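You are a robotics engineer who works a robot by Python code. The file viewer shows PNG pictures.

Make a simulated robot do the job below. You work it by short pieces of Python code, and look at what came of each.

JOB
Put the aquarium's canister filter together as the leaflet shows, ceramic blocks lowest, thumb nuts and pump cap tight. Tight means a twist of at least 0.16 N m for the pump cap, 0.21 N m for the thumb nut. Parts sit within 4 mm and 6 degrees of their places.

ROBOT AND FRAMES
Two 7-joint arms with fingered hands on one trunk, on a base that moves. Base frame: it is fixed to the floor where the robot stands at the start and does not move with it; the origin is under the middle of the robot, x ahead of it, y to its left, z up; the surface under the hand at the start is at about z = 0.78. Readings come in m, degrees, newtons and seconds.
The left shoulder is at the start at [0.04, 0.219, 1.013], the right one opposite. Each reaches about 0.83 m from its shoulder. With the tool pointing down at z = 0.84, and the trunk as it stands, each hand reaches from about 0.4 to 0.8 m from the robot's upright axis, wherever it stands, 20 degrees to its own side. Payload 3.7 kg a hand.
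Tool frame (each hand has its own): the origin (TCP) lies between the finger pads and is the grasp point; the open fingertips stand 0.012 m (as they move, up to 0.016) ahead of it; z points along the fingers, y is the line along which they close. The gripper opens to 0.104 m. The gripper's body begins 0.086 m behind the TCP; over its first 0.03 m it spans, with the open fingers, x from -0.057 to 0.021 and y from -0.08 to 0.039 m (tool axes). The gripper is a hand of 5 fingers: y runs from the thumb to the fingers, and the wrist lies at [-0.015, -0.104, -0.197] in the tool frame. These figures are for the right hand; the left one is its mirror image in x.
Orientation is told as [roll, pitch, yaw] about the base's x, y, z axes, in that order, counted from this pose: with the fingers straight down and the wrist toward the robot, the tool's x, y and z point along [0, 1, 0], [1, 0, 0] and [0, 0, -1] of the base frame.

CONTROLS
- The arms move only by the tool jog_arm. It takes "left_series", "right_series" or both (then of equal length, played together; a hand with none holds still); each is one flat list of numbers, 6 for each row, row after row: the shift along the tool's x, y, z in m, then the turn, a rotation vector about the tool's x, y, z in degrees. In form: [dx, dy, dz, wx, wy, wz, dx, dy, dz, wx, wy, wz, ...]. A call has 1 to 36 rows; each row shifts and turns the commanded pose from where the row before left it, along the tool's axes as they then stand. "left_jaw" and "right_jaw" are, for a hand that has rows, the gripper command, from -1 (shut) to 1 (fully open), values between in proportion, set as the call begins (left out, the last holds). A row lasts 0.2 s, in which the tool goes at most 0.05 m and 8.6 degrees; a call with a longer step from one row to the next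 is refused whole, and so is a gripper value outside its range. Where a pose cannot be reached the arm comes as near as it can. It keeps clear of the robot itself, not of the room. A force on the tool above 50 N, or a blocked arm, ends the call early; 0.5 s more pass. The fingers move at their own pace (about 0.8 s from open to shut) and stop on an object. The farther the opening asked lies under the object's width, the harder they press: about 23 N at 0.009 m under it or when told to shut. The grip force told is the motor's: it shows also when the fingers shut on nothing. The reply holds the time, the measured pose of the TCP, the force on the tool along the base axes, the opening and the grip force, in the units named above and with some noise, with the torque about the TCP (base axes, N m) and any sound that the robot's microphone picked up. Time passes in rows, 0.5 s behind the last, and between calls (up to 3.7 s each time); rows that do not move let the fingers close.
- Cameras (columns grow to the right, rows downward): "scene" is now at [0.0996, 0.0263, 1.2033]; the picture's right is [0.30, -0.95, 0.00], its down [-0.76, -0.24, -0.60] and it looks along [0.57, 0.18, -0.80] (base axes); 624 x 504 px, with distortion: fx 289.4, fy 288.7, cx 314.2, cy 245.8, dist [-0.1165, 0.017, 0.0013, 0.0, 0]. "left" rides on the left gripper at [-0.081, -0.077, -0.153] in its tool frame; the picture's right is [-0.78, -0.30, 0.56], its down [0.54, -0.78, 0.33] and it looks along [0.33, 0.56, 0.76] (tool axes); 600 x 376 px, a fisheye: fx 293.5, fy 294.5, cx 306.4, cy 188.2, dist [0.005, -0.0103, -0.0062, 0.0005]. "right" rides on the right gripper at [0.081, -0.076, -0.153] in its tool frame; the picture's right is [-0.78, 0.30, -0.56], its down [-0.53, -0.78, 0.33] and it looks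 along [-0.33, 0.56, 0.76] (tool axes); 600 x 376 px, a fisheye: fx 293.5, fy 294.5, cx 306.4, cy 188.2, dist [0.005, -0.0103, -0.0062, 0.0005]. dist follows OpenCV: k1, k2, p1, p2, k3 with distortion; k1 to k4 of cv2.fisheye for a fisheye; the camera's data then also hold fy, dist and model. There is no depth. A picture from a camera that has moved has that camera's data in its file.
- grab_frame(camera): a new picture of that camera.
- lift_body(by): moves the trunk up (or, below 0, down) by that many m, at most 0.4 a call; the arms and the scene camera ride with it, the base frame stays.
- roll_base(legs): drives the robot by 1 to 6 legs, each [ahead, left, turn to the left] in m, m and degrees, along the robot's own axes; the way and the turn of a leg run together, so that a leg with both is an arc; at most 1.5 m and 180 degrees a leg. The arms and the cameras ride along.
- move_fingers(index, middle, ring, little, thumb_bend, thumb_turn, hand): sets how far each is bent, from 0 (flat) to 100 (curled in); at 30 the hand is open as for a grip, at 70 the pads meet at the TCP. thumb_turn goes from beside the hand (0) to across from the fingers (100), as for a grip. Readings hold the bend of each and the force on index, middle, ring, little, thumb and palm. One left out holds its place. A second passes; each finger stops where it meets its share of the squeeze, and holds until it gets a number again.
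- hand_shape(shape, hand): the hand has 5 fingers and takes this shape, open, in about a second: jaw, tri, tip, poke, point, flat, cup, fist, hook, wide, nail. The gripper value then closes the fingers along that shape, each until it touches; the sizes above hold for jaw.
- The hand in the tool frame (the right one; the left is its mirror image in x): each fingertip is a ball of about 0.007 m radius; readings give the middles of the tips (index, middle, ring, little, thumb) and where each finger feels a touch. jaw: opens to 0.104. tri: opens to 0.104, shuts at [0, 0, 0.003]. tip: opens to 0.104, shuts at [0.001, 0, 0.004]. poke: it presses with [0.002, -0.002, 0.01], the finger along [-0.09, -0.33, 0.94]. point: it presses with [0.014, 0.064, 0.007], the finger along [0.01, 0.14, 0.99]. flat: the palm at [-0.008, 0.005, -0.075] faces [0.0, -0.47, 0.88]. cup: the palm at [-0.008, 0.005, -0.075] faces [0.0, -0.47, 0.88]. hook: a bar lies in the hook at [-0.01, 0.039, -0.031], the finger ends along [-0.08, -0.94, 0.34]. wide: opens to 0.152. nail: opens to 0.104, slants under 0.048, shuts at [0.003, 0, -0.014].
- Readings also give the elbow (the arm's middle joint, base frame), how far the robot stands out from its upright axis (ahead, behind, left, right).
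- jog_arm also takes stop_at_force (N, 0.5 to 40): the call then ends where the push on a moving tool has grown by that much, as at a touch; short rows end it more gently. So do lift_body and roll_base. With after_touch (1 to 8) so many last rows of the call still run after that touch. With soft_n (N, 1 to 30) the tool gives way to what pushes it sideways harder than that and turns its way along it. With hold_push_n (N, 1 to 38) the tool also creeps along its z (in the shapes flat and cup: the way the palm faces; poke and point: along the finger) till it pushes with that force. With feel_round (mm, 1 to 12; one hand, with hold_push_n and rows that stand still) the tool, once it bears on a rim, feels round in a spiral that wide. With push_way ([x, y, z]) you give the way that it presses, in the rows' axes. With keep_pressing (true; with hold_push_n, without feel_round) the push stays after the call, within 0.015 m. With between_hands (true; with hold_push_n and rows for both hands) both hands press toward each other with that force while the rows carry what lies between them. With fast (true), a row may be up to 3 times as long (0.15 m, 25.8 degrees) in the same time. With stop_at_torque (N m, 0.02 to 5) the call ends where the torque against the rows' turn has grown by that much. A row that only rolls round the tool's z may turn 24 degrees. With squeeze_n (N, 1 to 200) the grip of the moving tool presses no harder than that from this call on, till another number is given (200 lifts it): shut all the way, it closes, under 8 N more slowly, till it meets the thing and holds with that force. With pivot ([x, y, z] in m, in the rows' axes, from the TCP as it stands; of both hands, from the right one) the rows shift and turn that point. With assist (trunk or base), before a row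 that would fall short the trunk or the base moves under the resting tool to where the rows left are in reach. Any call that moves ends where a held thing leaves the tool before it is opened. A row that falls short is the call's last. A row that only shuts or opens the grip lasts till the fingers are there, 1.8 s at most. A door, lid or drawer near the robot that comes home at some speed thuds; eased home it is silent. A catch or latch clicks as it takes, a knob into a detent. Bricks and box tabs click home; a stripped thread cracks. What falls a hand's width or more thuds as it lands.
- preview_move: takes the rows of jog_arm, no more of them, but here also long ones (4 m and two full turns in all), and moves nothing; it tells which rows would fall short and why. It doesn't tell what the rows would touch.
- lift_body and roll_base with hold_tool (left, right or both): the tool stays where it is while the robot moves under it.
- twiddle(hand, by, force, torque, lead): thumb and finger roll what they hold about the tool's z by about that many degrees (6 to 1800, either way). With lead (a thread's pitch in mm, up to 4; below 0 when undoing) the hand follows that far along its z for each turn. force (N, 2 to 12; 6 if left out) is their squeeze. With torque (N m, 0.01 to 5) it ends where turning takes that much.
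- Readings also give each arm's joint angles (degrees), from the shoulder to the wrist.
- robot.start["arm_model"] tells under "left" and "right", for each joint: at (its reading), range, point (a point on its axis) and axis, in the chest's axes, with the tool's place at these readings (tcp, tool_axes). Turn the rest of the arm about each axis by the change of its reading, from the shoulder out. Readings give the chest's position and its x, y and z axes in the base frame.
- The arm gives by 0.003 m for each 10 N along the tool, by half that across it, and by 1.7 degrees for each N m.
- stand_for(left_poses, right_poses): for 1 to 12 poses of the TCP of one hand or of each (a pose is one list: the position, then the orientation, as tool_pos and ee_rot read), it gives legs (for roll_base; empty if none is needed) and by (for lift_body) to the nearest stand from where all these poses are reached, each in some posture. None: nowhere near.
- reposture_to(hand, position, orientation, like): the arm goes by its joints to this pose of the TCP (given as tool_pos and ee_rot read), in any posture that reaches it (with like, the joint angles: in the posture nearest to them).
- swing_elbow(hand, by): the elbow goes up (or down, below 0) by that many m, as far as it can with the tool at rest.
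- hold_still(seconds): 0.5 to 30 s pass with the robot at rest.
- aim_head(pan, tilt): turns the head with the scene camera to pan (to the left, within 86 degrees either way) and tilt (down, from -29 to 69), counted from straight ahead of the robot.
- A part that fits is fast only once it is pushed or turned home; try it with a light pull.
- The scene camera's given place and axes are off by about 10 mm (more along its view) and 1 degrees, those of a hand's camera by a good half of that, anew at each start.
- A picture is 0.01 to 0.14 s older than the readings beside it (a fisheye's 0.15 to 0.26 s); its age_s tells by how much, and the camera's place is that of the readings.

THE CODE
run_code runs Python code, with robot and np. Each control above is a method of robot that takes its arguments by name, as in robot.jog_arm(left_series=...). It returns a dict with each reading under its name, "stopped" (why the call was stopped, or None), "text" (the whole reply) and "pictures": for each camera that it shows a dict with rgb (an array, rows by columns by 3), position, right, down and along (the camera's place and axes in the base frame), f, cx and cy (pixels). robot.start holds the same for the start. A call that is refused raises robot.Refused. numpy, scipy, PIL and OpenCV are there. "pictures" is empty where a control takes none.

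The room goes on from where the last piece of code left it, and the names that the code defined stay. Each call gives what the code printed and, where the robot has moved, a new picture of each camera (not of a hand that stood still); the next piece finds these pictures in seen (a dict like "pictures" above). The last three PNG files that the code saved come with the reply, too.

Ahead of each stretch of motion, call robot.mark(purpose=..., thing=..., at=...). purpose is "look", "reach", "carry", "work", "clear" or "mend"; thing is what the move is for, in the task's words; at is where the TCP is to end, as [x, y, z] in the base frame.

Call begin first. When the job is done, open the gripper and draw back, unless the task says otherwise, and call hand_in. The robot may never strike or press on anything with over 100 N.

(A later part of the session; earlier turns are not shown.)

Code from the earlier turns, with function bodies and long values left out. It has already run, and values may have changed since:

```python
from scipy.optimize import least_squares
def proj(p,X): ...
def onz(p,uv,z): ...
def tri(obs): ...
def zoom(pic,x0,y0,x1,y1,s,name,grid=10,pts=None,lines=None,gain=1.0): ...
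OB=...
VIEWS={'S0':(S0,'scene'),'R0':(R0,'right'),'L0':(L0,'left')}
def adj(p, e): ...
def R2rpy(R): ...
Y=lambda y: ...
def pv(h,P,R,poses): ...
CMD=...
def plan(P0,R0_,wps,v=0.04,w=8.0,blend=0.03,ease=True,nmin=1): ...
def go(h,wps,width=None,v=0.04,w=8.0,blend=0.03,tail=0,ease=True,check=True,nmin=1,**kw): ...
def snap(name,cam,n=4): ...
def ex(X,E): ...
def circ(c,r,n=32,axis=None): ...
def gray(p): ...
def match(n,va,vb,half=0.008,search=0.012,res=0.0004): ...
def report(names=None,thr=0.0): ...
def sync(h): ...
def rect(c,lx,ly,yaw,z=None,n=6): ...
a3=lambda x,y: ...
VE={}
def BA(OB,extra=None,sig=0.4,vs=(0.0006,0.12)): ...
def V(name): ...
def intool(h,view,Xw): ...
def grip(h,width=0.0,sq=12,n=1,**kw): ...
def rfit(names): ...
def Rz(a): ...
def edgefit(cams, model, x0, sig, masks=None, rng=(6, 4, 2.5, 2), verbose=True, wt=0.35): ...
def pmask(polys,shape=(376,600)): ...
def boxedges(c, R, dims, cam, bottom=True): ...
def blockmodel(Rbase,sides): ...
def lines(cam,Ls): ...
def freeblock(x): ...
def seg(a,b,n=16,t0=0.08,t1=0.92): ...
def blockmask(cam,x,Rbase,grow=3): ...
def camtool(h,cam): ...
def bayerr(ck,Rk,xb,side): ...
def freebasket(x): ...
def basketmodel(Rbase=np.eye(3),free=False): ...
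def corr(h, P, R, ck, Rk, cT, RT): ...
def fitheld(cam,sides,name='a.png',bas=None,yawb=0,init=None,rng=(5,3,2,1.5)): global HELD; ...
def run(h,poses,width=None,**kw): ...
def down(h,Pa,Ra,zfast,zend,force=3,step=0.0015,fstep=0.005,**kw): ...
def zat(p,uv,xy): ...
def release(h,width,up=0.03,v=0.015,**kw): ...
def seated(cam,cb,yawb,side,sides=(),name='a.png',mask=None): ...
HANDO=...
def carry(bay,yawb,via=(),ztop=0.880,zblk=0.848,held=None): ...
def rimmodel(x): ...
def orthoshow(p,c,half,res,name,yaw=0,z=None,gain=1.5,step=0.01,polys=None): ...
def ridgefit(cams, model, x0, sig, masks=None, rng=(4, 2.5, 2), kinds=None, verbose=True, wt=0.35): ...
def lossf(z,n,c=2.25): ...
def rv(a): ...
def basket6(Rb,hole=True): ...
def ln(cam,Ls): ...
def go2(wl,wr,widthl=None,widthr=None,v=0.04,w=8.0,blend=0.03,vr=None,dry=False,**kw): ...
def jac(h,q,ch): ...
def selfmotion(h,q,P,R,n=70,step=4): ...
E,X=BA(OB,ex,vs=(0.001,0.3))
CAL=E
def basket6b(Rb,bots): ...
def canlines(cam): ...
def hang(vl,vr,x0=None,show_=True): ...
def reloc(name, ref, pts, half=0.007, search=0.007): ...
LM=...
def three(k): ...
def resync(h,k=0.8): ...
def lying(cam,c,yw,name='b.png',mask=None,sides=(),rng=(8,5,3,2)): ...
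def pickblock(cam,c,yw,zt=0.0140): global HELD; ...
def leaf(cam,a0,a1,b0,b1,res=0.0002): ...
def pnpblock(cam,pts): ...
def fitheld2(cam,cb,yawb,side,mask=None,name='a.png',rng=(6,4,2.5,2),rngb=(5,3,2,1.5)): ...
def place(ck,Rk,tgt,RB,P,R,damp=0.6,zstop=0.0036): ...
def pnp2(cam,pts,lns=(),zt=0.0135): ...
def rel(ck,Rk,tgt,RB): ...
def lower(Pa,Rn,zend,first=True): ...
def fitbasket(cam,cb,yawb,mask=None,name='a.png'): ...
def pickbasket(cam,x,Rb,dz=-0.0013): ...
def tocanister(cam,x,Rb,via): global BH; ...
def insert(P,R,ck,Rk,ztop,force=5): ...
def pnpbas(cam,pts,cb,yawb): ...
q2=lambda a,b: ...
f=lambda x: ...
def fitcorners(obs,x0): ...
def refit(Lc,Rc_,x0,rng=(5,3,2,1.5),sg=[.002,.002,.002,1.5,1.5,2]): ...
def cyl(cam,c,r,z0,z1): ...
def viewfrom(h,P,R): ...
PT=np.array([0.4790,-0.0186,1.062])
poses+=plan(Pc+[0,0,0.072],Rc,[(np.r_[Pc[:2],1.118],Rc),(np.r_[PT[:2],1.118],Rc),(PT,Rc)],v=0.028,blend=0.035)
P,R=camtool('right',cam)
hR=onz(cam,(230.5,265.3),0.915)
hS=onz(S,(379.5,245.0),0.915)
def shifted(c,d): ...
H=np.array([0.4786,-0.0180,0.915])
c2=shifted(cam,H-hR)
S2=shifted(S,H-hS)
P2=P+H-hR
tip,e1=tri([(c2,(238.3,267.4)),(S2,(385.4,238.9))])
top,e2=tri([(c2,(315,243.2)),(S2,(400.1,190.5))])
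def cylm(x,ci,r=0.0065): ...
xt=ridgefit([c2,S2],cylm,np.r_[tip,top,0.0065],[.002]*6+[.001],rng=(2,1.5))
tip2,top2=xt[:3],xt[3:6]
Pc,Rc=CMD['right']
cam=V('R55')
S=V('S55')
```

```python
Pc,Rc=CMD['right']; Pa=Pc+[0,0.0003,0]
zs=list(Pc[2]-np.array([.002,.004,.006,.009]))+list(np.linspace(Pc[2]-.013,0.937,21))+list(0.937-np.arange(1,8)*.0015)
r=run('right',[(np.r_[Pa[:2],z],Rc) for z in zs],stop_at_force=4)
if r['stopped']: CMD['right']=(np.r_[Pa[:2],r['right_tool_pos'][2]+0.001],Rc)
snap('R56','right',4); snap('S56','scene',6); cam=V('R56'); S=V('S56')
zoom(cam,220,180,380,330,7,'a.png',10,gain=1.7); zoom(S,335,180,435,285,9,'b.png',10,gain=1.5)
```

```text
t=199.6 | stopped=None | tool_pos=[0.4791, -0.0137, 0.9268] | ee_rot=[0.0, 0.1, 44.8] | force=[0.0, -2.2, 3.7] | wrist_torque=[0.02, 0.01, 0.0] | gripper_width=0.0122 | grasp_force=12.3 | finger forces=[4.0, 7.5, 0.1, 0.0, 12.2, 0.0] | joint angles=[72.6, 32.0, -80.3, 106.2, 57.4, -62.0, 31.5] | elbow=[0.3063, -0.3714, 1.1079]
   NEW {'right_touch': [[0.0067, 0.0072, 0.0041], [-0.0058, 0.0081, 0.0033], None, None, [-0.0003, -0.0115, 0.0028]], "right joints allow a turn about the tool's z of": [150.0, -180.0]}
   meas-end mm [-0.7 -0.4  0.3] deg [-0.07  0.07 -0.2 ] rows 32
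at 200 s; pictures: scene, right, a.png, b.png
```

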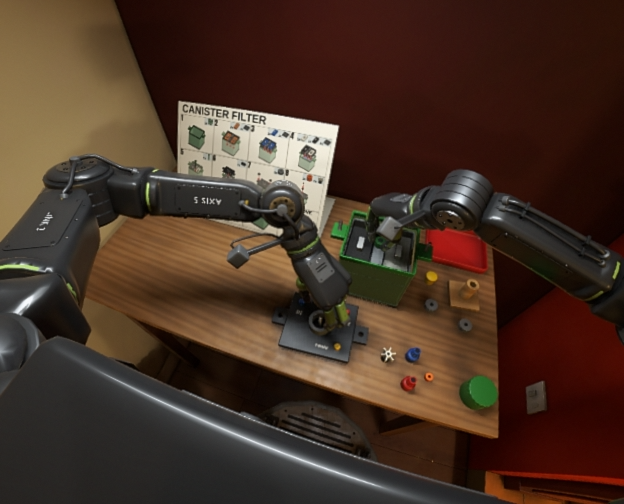

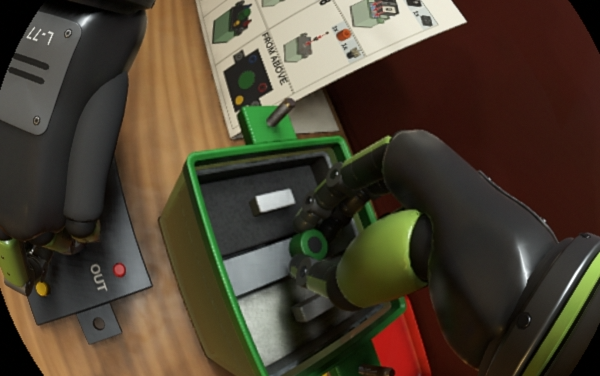

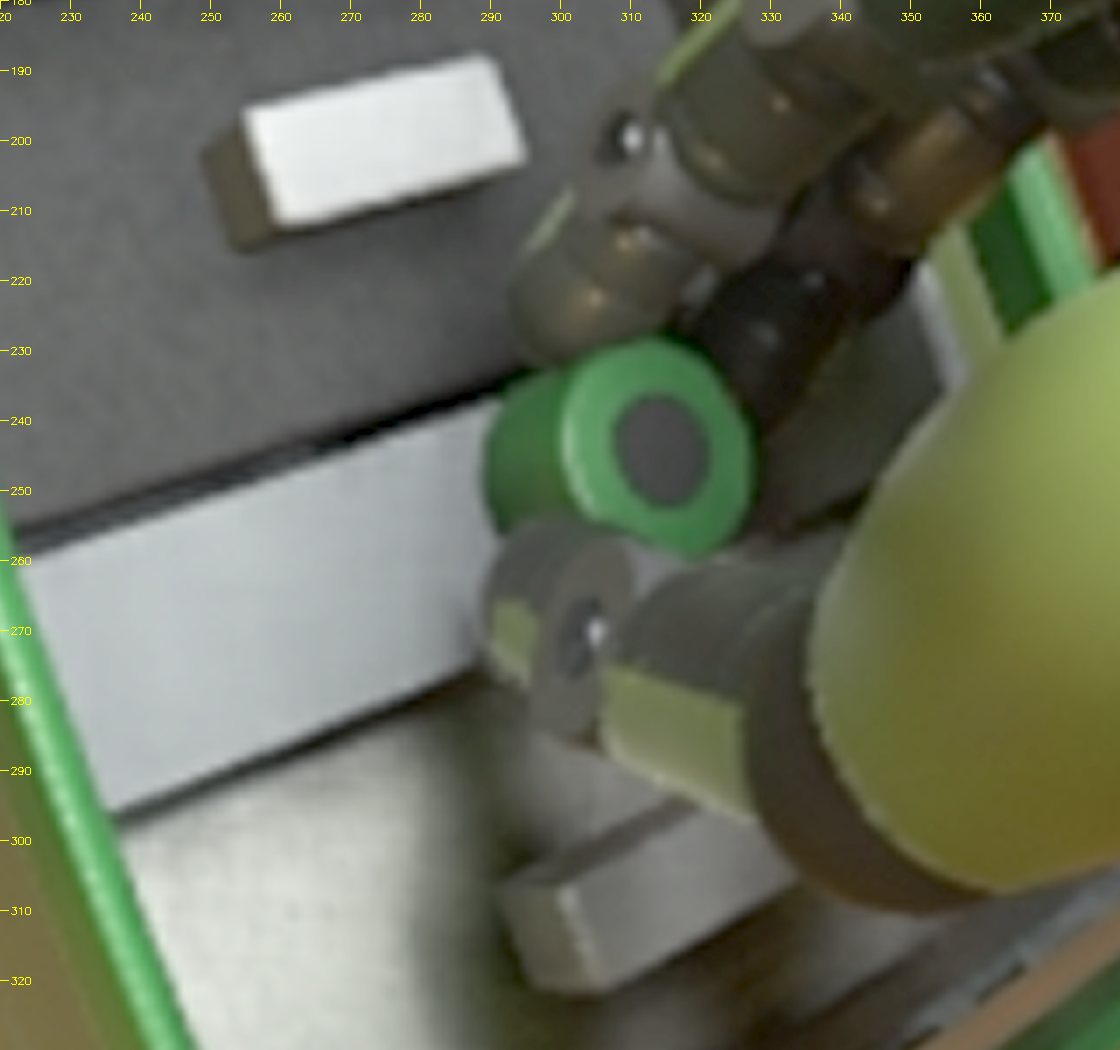

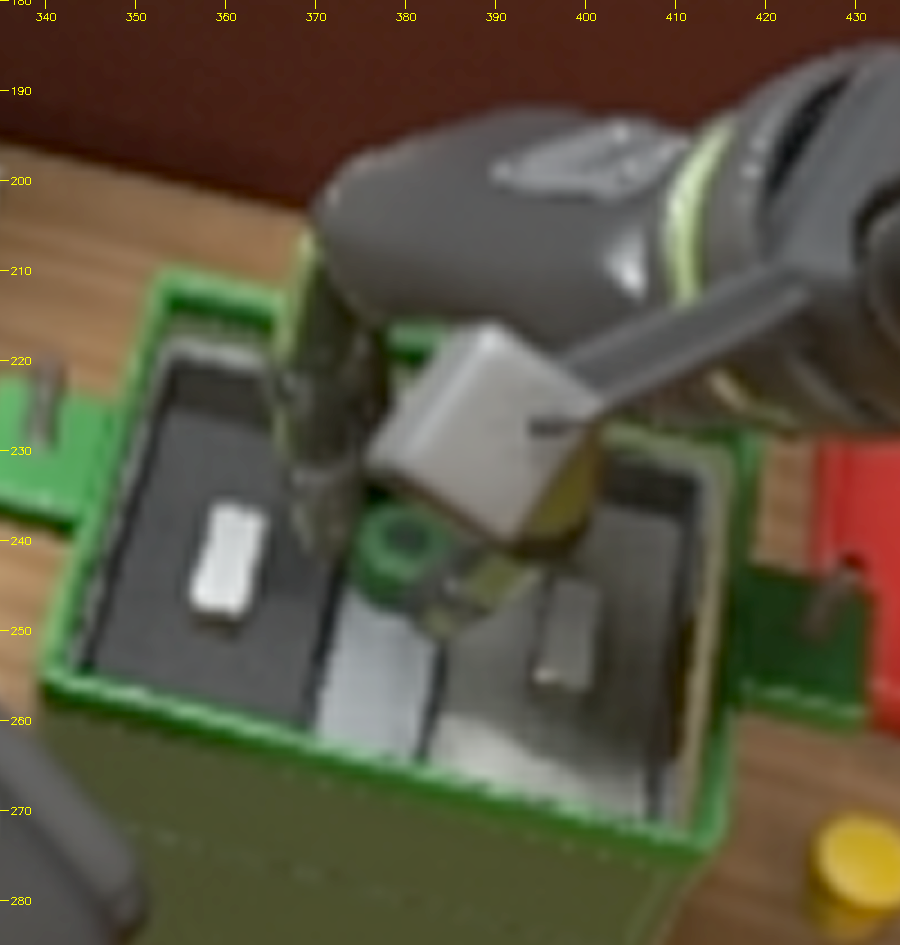

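```python
robot.mark(purpose='work',thing='green tube',at=[0.479,-0.0165,0.925])
Pc,Rc=CMD['right']
r=run('right',[(Pc+[0,-0.0015,-0.0012],Rc),(Pc+[0,-0.003,-0.0025],Rc),(Pc+[0,-0.003,-0.0025],Rc)],stop_at_force=9)
snap('R57','right',4); cam=V('R57'); P,R=camtool('right',cam); print(P)
zoom(cam,220,180,380,330,7,'a.png',10,gain=1.7,lines=cyl(cam,[0.4786,-0.0175],0.0105,0.915,0.929))
```

```text
t=200.5 | stopped=None | tool_pos=[0.4805, -0.0164, 0.9255] | ee_rot=[0.0, 0.0, 44.9] | force=[-0.5, 0.3, 5.2] | wrist_torque=[-0.01, -0.02, -0.01] | gripper_width=0.0123 | grasp_force=11.9 | finger forces=[4.8, 7.8, 0.1, 0.0, 11.9, 0.1] | joint angles=[72.4, 32.4, -80.2, 106.3, 57.5, -61.6, 31.2] | elbow=[0.3049, -0.3726, 1.1079]
   NEW {'right_touch': [[0.0071, 0.0069, 0.004], [-0.0079, 0.0075, 0.0033], None, None, [-0.0009, -0.0117, 0.004]], "right joints allow a turn about the tool's z of": [150.0, -180.0]}
   meas-end mm [ 0.7 -0.1  1.5] deg [ 0.   0.  -0.1] rows 3
[ 0.4786 -0.0147  0.9263]
at 201 s; pictures: scene, a.png
```

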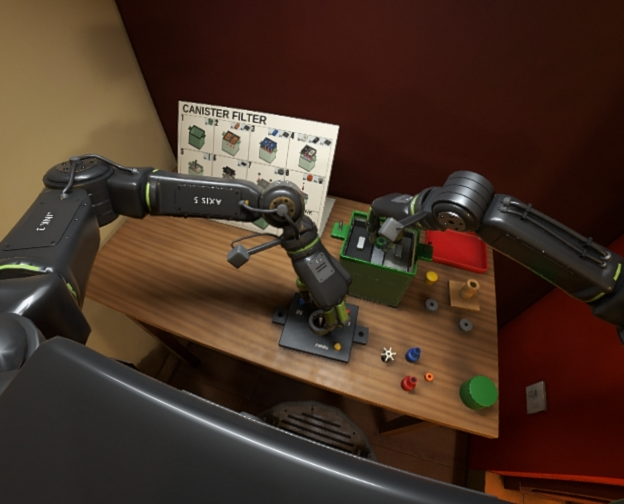

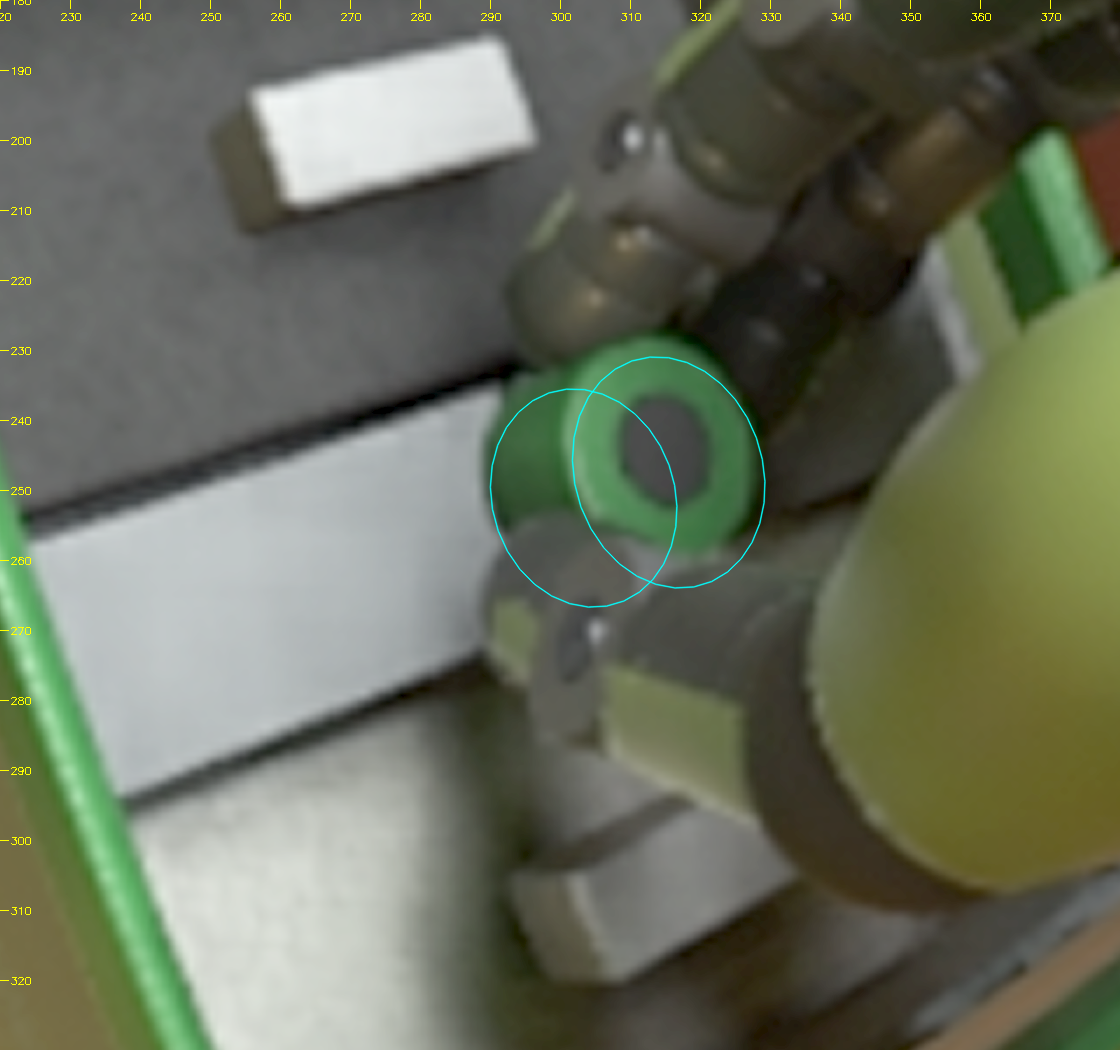

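```python
robot.mark(purpose='clear',thing='green tube',at=[0.43,-0.222,1.0])
Pc,Rc=CMD['right']
poses=[(Pc+[0,0,0.002],Rc)]+plan(Pc+[0,0,0.002],Rc,[(Pc+[0,0,0.095],Rc),(np.array([0.43,-0.222,1.0]),Y(45))],v=0.03,blend=0.04)
poses=[poses[0]]+poses
print(pv('right',Pc,Rc,poses))
r=run('right',poses,width=0.026)
LM=[n for n in LM if n not in('tube','Bh')]
three(58); cam=V('R58'); Lc=V('L58')
zoom(cam,150,20,330,170,6,'a.png',10,gain=1.5,lines=cyl(cam,[0.4786,-0.0175],0.0105,0.915,0.928)+canlines(cam))
zoom(Lc,260,150,490,376,5,'b.png',10,gain=1.7)
```

```text
every row is in reach
t=204.3 | stopped=None | tool_pos=[0.4316, -0.2213, 1.0013] | ee_rot=[0.0, 0.2, 44.8] | force=[-0.1, 0.0, -0.1] | wrist_torque=[0.01, -0.01, -0.02] | gripper_width=0.0261 | grasp_force=0.0 | finger forces=[0.1, 0.0, 0.0, 0.0, 0.0, 0.0] | joint angles=[73.6, 70.0, -68.2, 120.7, 85.1, -61.6, 5.3] | elbow=[0.1618, -0.5092, 1.1591]
   NEW {"right joints allow a turn about the tool's z of": [150.0, -180.0]}
   meas-end mm [1.6 0.7 1.3] deg [-0.14  0.14 -0.2 ] rows 14
reloc L58 3 [ 1.   0.4 -1.1] [ 0.08  0.09 -0.16] rms 0.36
reloc R58 13 [ 0.3  1.9 -0.9] [ 0.   -0.13  0.09] rms 0.24
reloc S58 7 [-0.1 -0.1 -0.4] [ 0.01  0.03 -0.02] rms 0.2
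at 204 s; pictures: scene, right, a.png, b.png
```

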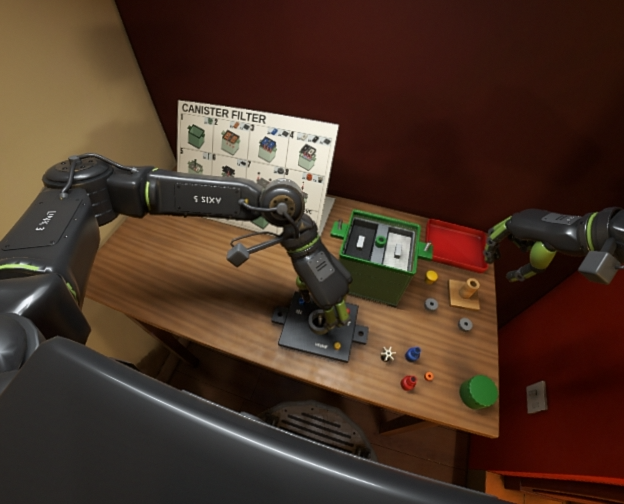

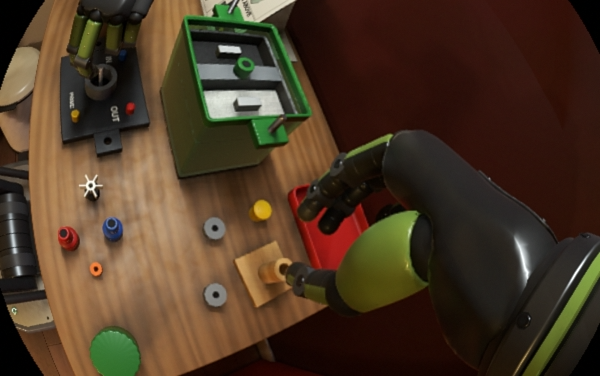

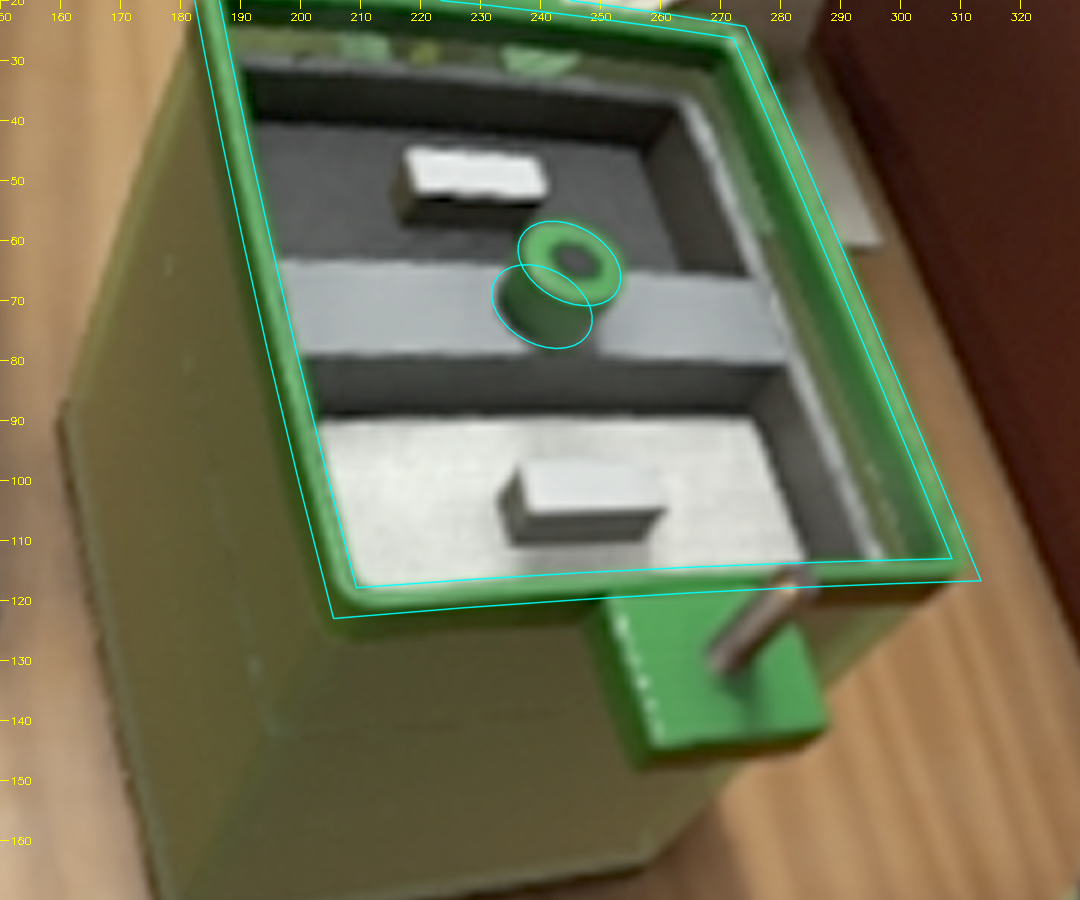

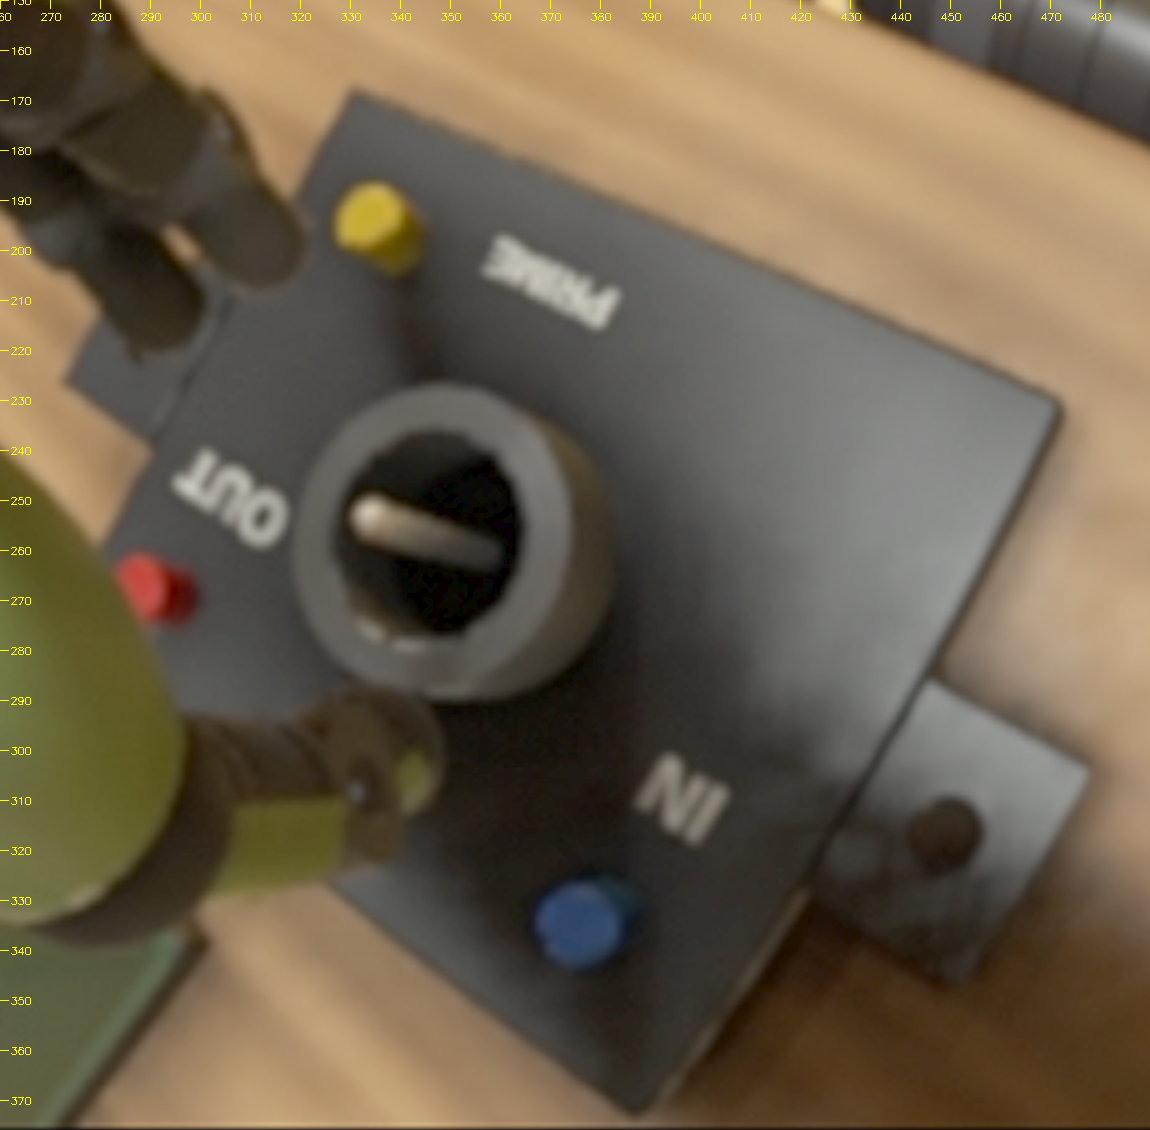

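```python
def add(n,d):
    OB.setdefault(n,{}).update(d)
add('Hnr',{'L58':(331,167.3),'L51':(563,155.3)}); add('Hnl',{'L58':(472.3,230.2)}); add('Hfl',{'L58':(386.8,373.3)}); add('Hfr',{'L51':(462.5,235.3)})
add('pegY',{'L58':(334.3,193.6),'L51':(568.6,187.4)}); add('pegB',{'L58':(375.5,335.2),'L51':(552.5,339.7)}); add('pegR',{'L51':(498.6,236.8)})
add('earL',{'L58':(448.7,317)}); add('earR',{'L51':(507.3,181.2)})
p,cm=VIEWS['L58']; pts=['Hnr','Hnl','Hfl','pegY','pegB','earL']; sv=np.r_[[.001]*3,[np.radians(.3)]*3]
f=lambda e:np.r_[e/sv,((proj(adj(p,CAL[cm]+e),np.array([X[n] for n in pts]))-np.array([OB[n]['L58'] for n in pts]))/0.4).ravel()]
s=least_squares(f,np.zeros(6),x_scale=sv); VE['L58']=s.x; print(s.x,(s.fun[6:]*.4).round(1))
for n in['Hnr','Hnl','Hfl','Hfr','pegY','pegB','pegR','earL','earR']: print(n,X[n])
# lid model: pose (6) of plate-top centre + shape
def lidgeom(g):
    lx,ly,ze,ew,eo,hd,hr,ro,ri,zr,px,py,pyx,zp,pr=g
    out={}
    out['plate']=[seg([s*lx/2,-ly/2,0],[s*lx/2,ly/2,0],20) for s in(1,-1)]+[seg([a*lx/2,s*ly/2,0],[a*(ew/2+.002),s*ly/2,0],8) for s in(1,-1) for a in(1,-1)]
    for k,s in(('L',1),('R',-1)):
        out['ear'+k]=[seg([-ew/2,s*eo,ze],[ew/2,s*eo,ze],8)]+[seg([a*ew/2,s*(ly/2+.002),ze],[a*ew/2,s*eo,ze],8) for a in(1,-1)]
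        out['hole'+k]=[circ([0,s*hd,ze],hr,16)]
    out['ring']=[circ([0,0,zr],ro,32),circ([0,0,zr],ri,24)]
    out['pegB']=[circ([px,py,zp],pr,12)]; out['pegR']=[circ([px,-py,zp],pr,12)]; out['pegY']=[circ([pyx,-py,zp],pr,12)]
    return out
G0=np.array([0.125,0.145,-0.002,0.028,0.102,0.0877,0.005,0.0225,0.016,0.021,0.038,0.05,-0.040,0.012,0.0055])
def lidm(x,g,keys=None):
    R=rv(x[3:6]); o=lidgeom(g); return [(l@R.T+x[:3],0) for k in(keys or o) for l in o[k]]
xl0=np.r_[0.3238,0.0609,0.797,0,0,3.63]
for v,box,nm in(('L58',(260,150,490,376,4.5),'a.png'),('L51',(450,140,600,376,4.5),'b.png'),('R58',(50,40,160,165,9),'c.png')):
    zoom(V(v),*box,nm,10,gain=1.7,lines=ln(V(v),lidm(xl0,G0)))
```

```text
[ 0.0006 -0.0001 -0.0009 -0.0025  0.0024 -0.0044] [-0.   0.1 -0.4  0.   0.   0.  -0.1 -0.3  0.  -0.2  0.6  0.3]
Hnr [ 0.2667 -0.0152  0.7965]
Hnl [0.2567 0.1282 0.7972]
Hfl [0.3811 0.137  0.7964]
Hfr [ 0.3908 -0.0075  0.7963]
pegY [0.2867 0.0133 0.8096]
pegB [0.3584 0.113  0.8094]
pegR [0.3649 0.0134 0.8085]
earL [0.3182 0.1486 0.7974]
earR [ 0.3294 -0.0267  0.7974]
at 204 s; pictures: a.png, b.png, c.png
```

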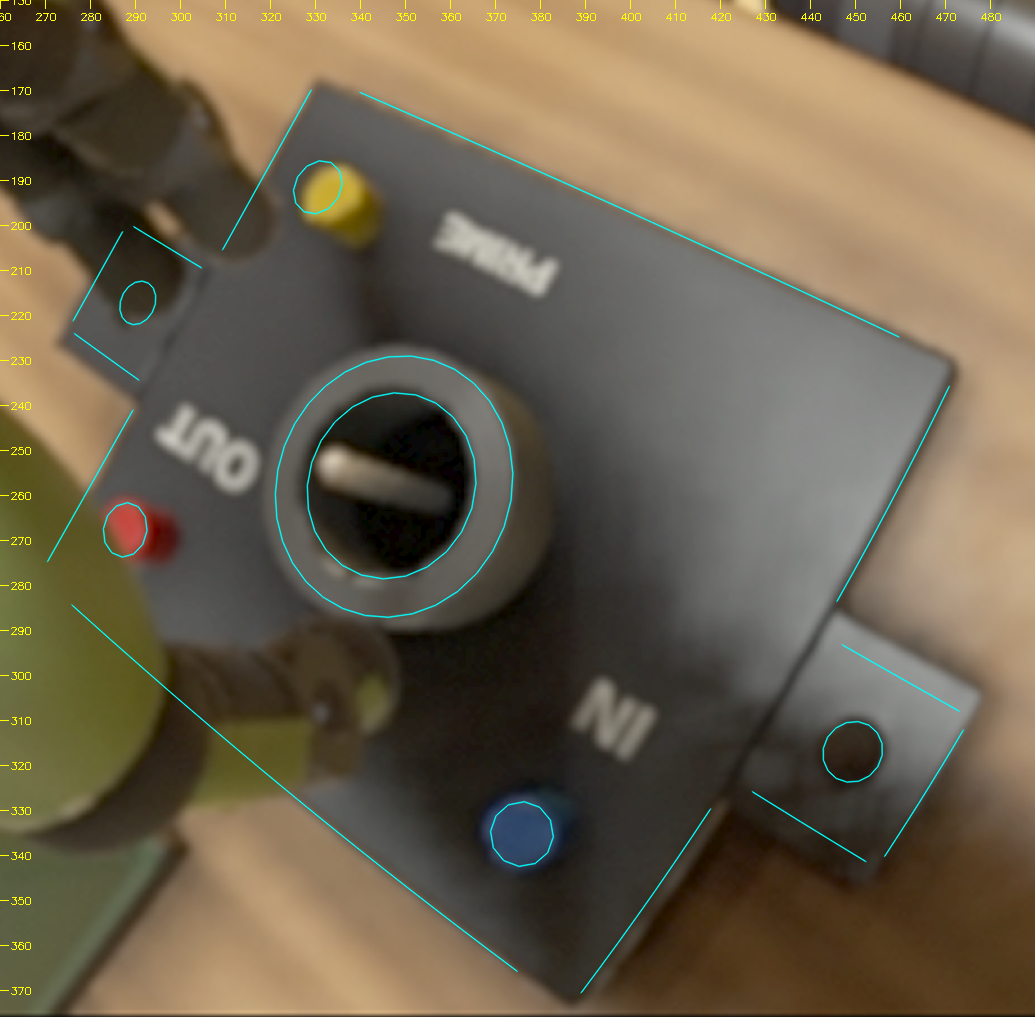

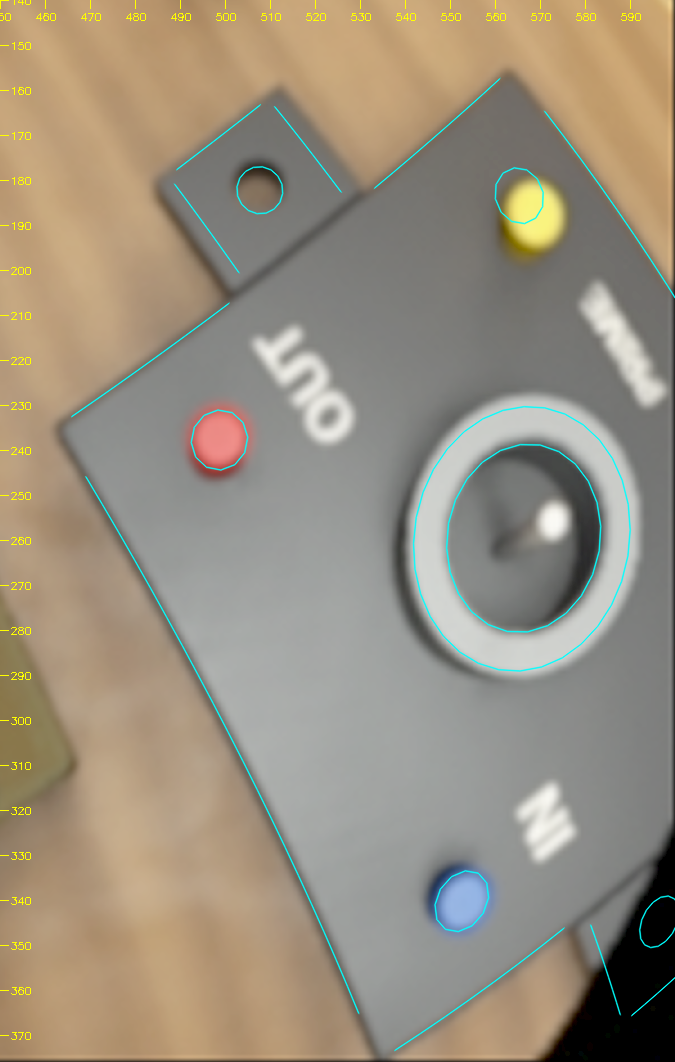

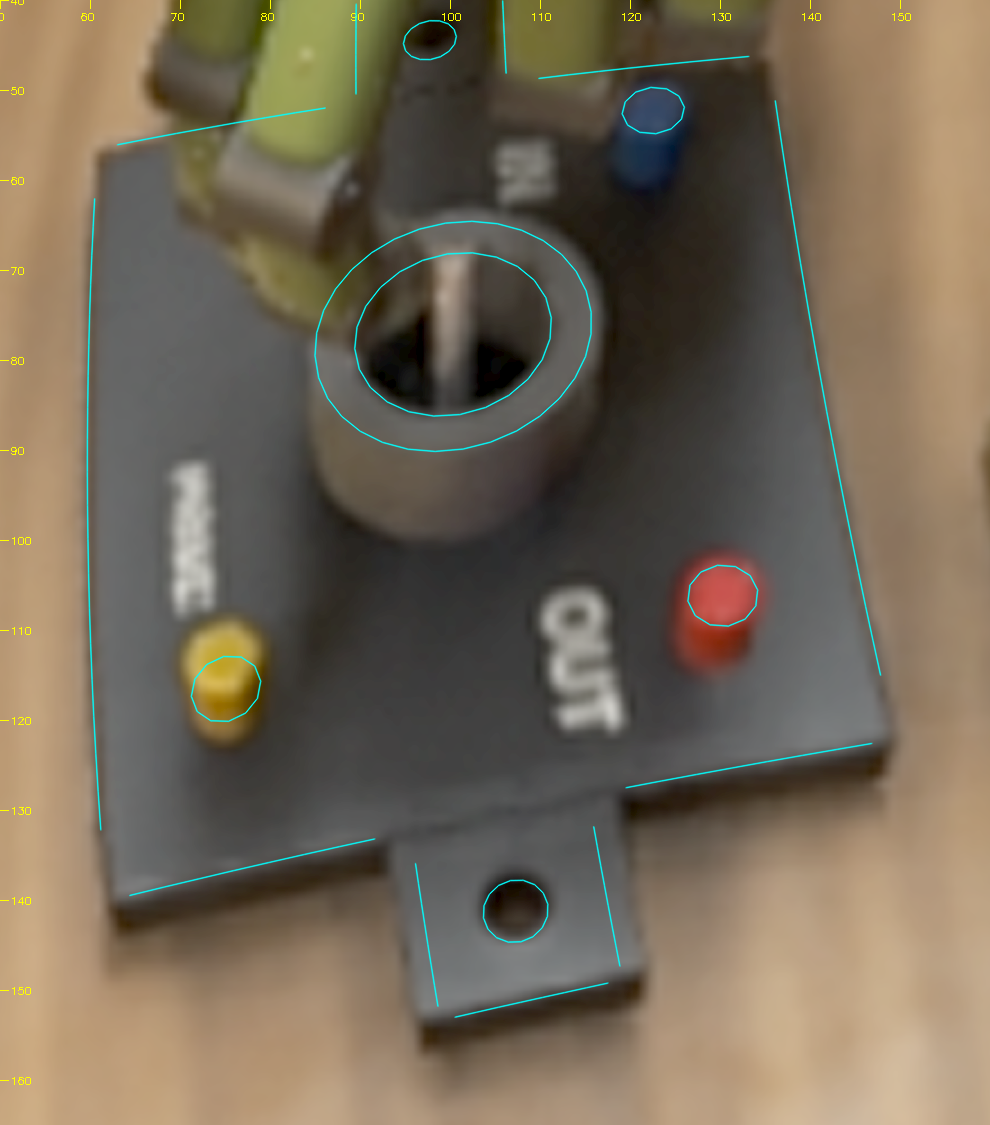

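```python
def lidgeom(g):
    lx,ly,ze,ew,eo,hd,hr,ro,ri,zr,px,py,pyx,pyy,zp,pr=g
    out={}
    out['plate']=[seg([s*lx/2,-ly/2,0],[s*lx/2,ly/2,0],20) for s in(1,-1)]+[seg([a*lx/2,s*ly/2,0],[a*(ew/2+.002),s*ly/2,0],8) for s in(1,-1) for a in(1,-1)]
    for k,s in(('L',1),('R',-1)):
        out['ear'+k]=[seg([-ew/2,s*eo,ze],[ew/2,s*eo,ze],8)]+[seg([a*ew/2,s*(ly/2+.002),ze],[a*ew/2,s*eo,ze],8) for a in(1,-1)]
        out['hole'+k]=[circ([0,s*hd,ze],hr,16)]
    out['ring']=[circ([0,0,zr],ro,32),circ([0,0,zr],ri,24)]
    out['pegB']=[circ([px,py,zp],pr,12)]; out['pegR']=[circ([px,-py,zp],pr,12)]; out['pegY']=[circ([pyx,pyy,zp],pr,12)]
    return out
G0=np.array([0.125,0.145,0.0,0.034,0.1035,0.0877,0.005,0.024,0.016,0.021,0.038,0.05,-0.040,-0.045,0.012,0.006])
vs=['L58','L51','R58','R51']; cams=[V(v) for v in vs]
mk=[pmask([[(0,0),(322,150),(322,212),(298,225),(270,215),(230,230),(300,290),(350,285),(350,320),(300,340),(0,376)]]),pmask([[(560,376),(600,300),(600,376)]]),pmask([[(60,0),(140,0),(140,48),(118,56),(95,82),(66,60)]]),None]
mod=lambda x,ci:lidm(x[:6]+np.r_[x[22+2*ci:24+2*ci],0,0,0,0],x[6:22])
xx=ridgefit(cams,mod,np.r_[xl0,G0,np.zeros(8)],np.r_[.001,.001,.0005,.2,.2,.5,[.002]*16,[.0005]*8],mk,rng=(2.5,2,1.5),verbose=False)
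print(xx[:6].round(4)); GL=xx[6:22]; print(dict(zip('lx,ly,ze,ew,eo,hd,hr,ro,ri,zr,px,py,pyx,pyy,zp,pr'.split(','),GL.round(4).tolist())),xx[22:].round(4)); xl=xx[:6]
zoom(cams[0],260,150,490,376,4.5,'a.png',10,gain=1.7,lines=ln(cams[0],mod(xx,0))); zoom(cams[2],50,40,160,165,9,'c.png',10,gain=2,lines=ln(cams[2],mod(xx,2)))
zoom(V('R52'),0,60,115,135,10,'b.png',10,gain=2)
```

```text
[0.3237 0.0606 0.7966 0.1208 0.2662 3.854 ]
{'lx': 0.1261, 'ly': 0.1454, 'ze': 0.0003, 'ew': 0.0356, 'eo': 0.1022, 'hd': 0.0877, 'hr': 0.0053, 'ro': 0.0238, 'ri': 0.016, 'zr': 0.0229, 'px': 0.0375, 'py': 0.0498, 'pyx': -0.0403, 'pyy': -0.0449, 'zp': 0.0131, 'pr': 0.0059} [ 0.0002 -0.     -0.0003 -0.0001  0.0001  0.0001 -0.     -0.    ]
at 204 s; pictures: a.png, c.png, b.png
```

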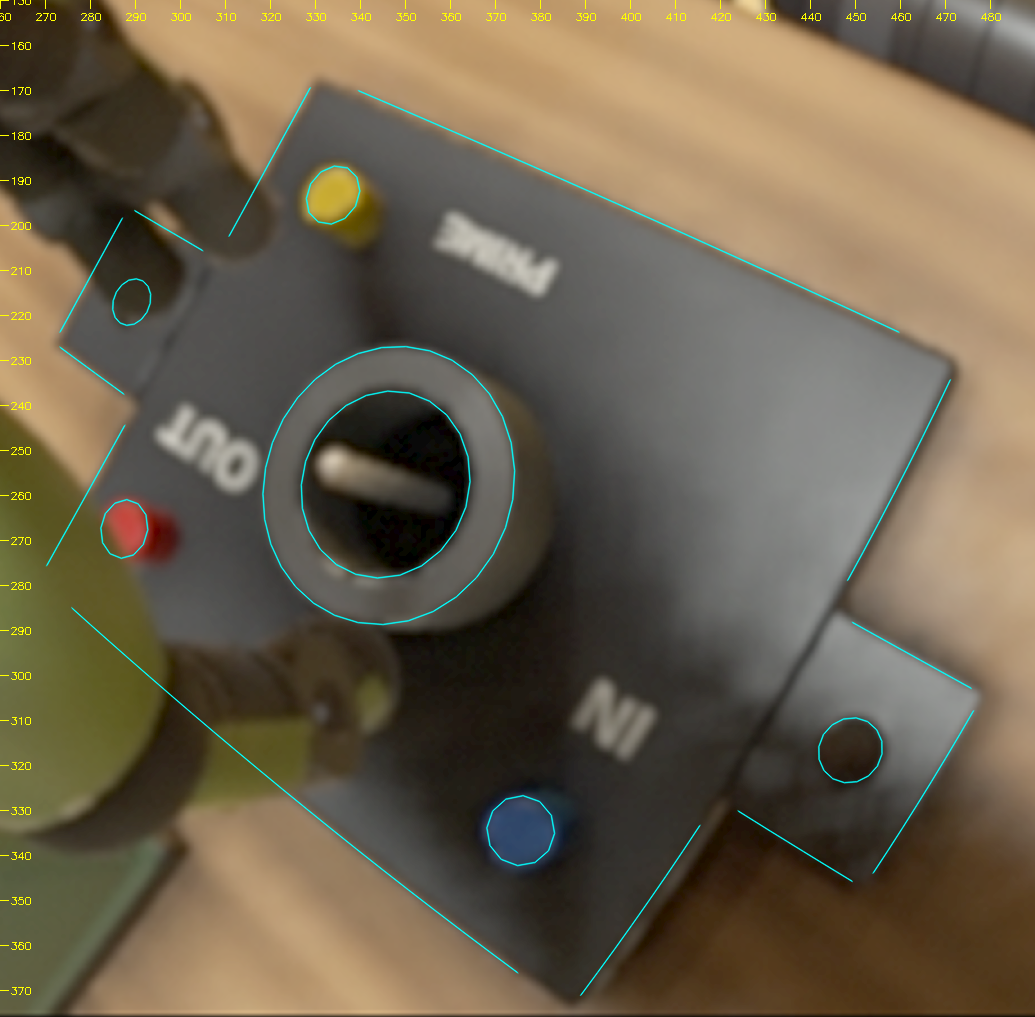

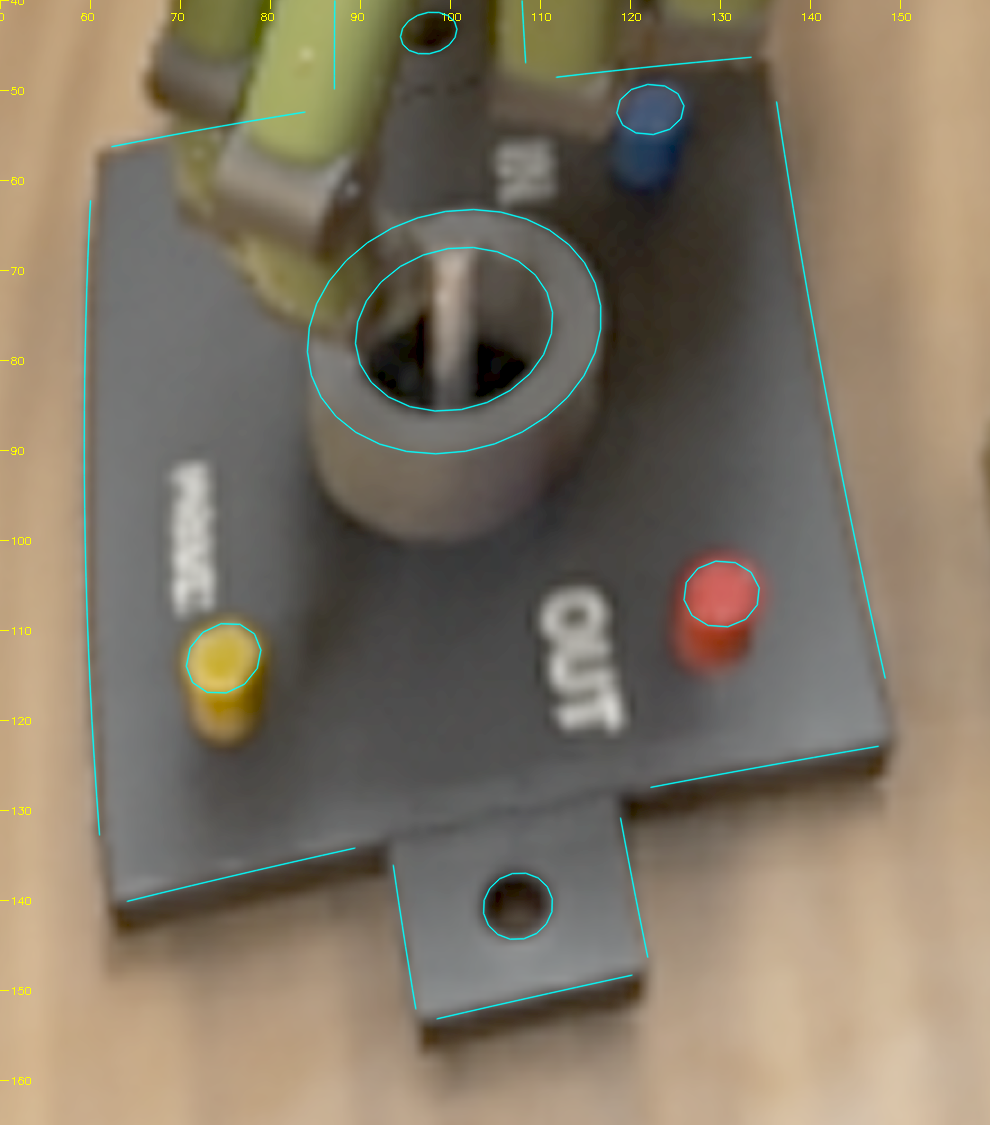

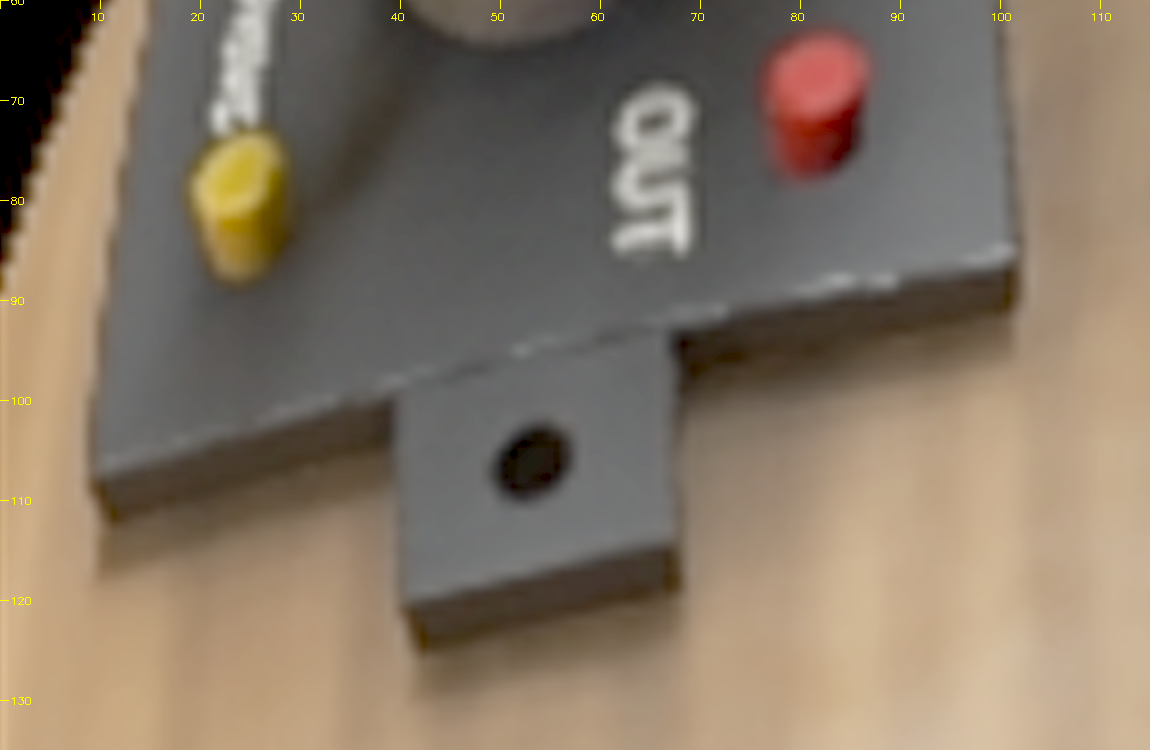

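```python
robot.mark(purpose='reach',thing='head (lid)',at=[0.324,0.061,0.8135])
Lc=V('L58'); P,R=camtool('left',Lc); print(P,R2rpy(R),CMD['left'][0])
PT=np.r_[xl[:2],0.8140]-Y(-120)@[0,-0.0005,0]; Pc,Rc=CMD['left']; Pn=Pc+(PT-P)+[0,0,0.0]; print(Pn)
r=go('left',[(Pn+[0,0,0.03],Rc),(Pn,Rc)],v=0.014,blend=0.01)
cam=snap('L59','left',4); x=ridgefit(cam,lambda x,ci:lidm(x,GL,['plate','earL','holeL','ring','pegB','pegY']),xl,[.003,.003,.003,.5,.5,1],HANDO,rng=(5,3,2)); P,R=camtool('left',cam); print('in tool',R.T@(x[:3]-P))
zoom(cam,230,120,500,376,4,'a.png',10,gain=1.7,lines=ln(cam,lidm(x,GL)))
```

```text
[0.3225 0.0644 0.8695] [  -0.2998   -0.1878 -119.5273] [0.324 0.063 0.875]
[0.325  0.0588 0.8195]
t=205.9 | stopped=None | tool_pos=[0.3228, 0.0588, 0.815] | ee_rot=[0.0, -0.2, -119.7] | force=[-0.1, 0.5, -0.8] | wrist_torque=[-0.01, 0.01, -0.01] | gripper_width=0.0518 | grasp_force=0.1 | finger forces=[0.0, 0.0, 0.0, 0.0, 0.0, 0.0] | joint angles=[66.4, 39.3, -94.6, 106.4, -80.0, 55.6, 116.8] | elbow=[0.2742, 0.4038, 1.0869]
   NEW {"left joints allow a turn about the tool's z of": [260.0, -40.0]}
   meas-cmd mm [-2.2  0.  -4.5] deg [-0.17  0.1   0.3 ] rows 6
fit [0.3255 0.0593 0.7954 0.4349 0.2407 3.7658] n 119 med 0.31 sd [0.0001 0.0001 0.0002 0.2154 0.1376 0.05  ]
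in tool [ 0.0007 -0.0019  0.0204]
at 206 s; pictures: scene, left, a.png
```

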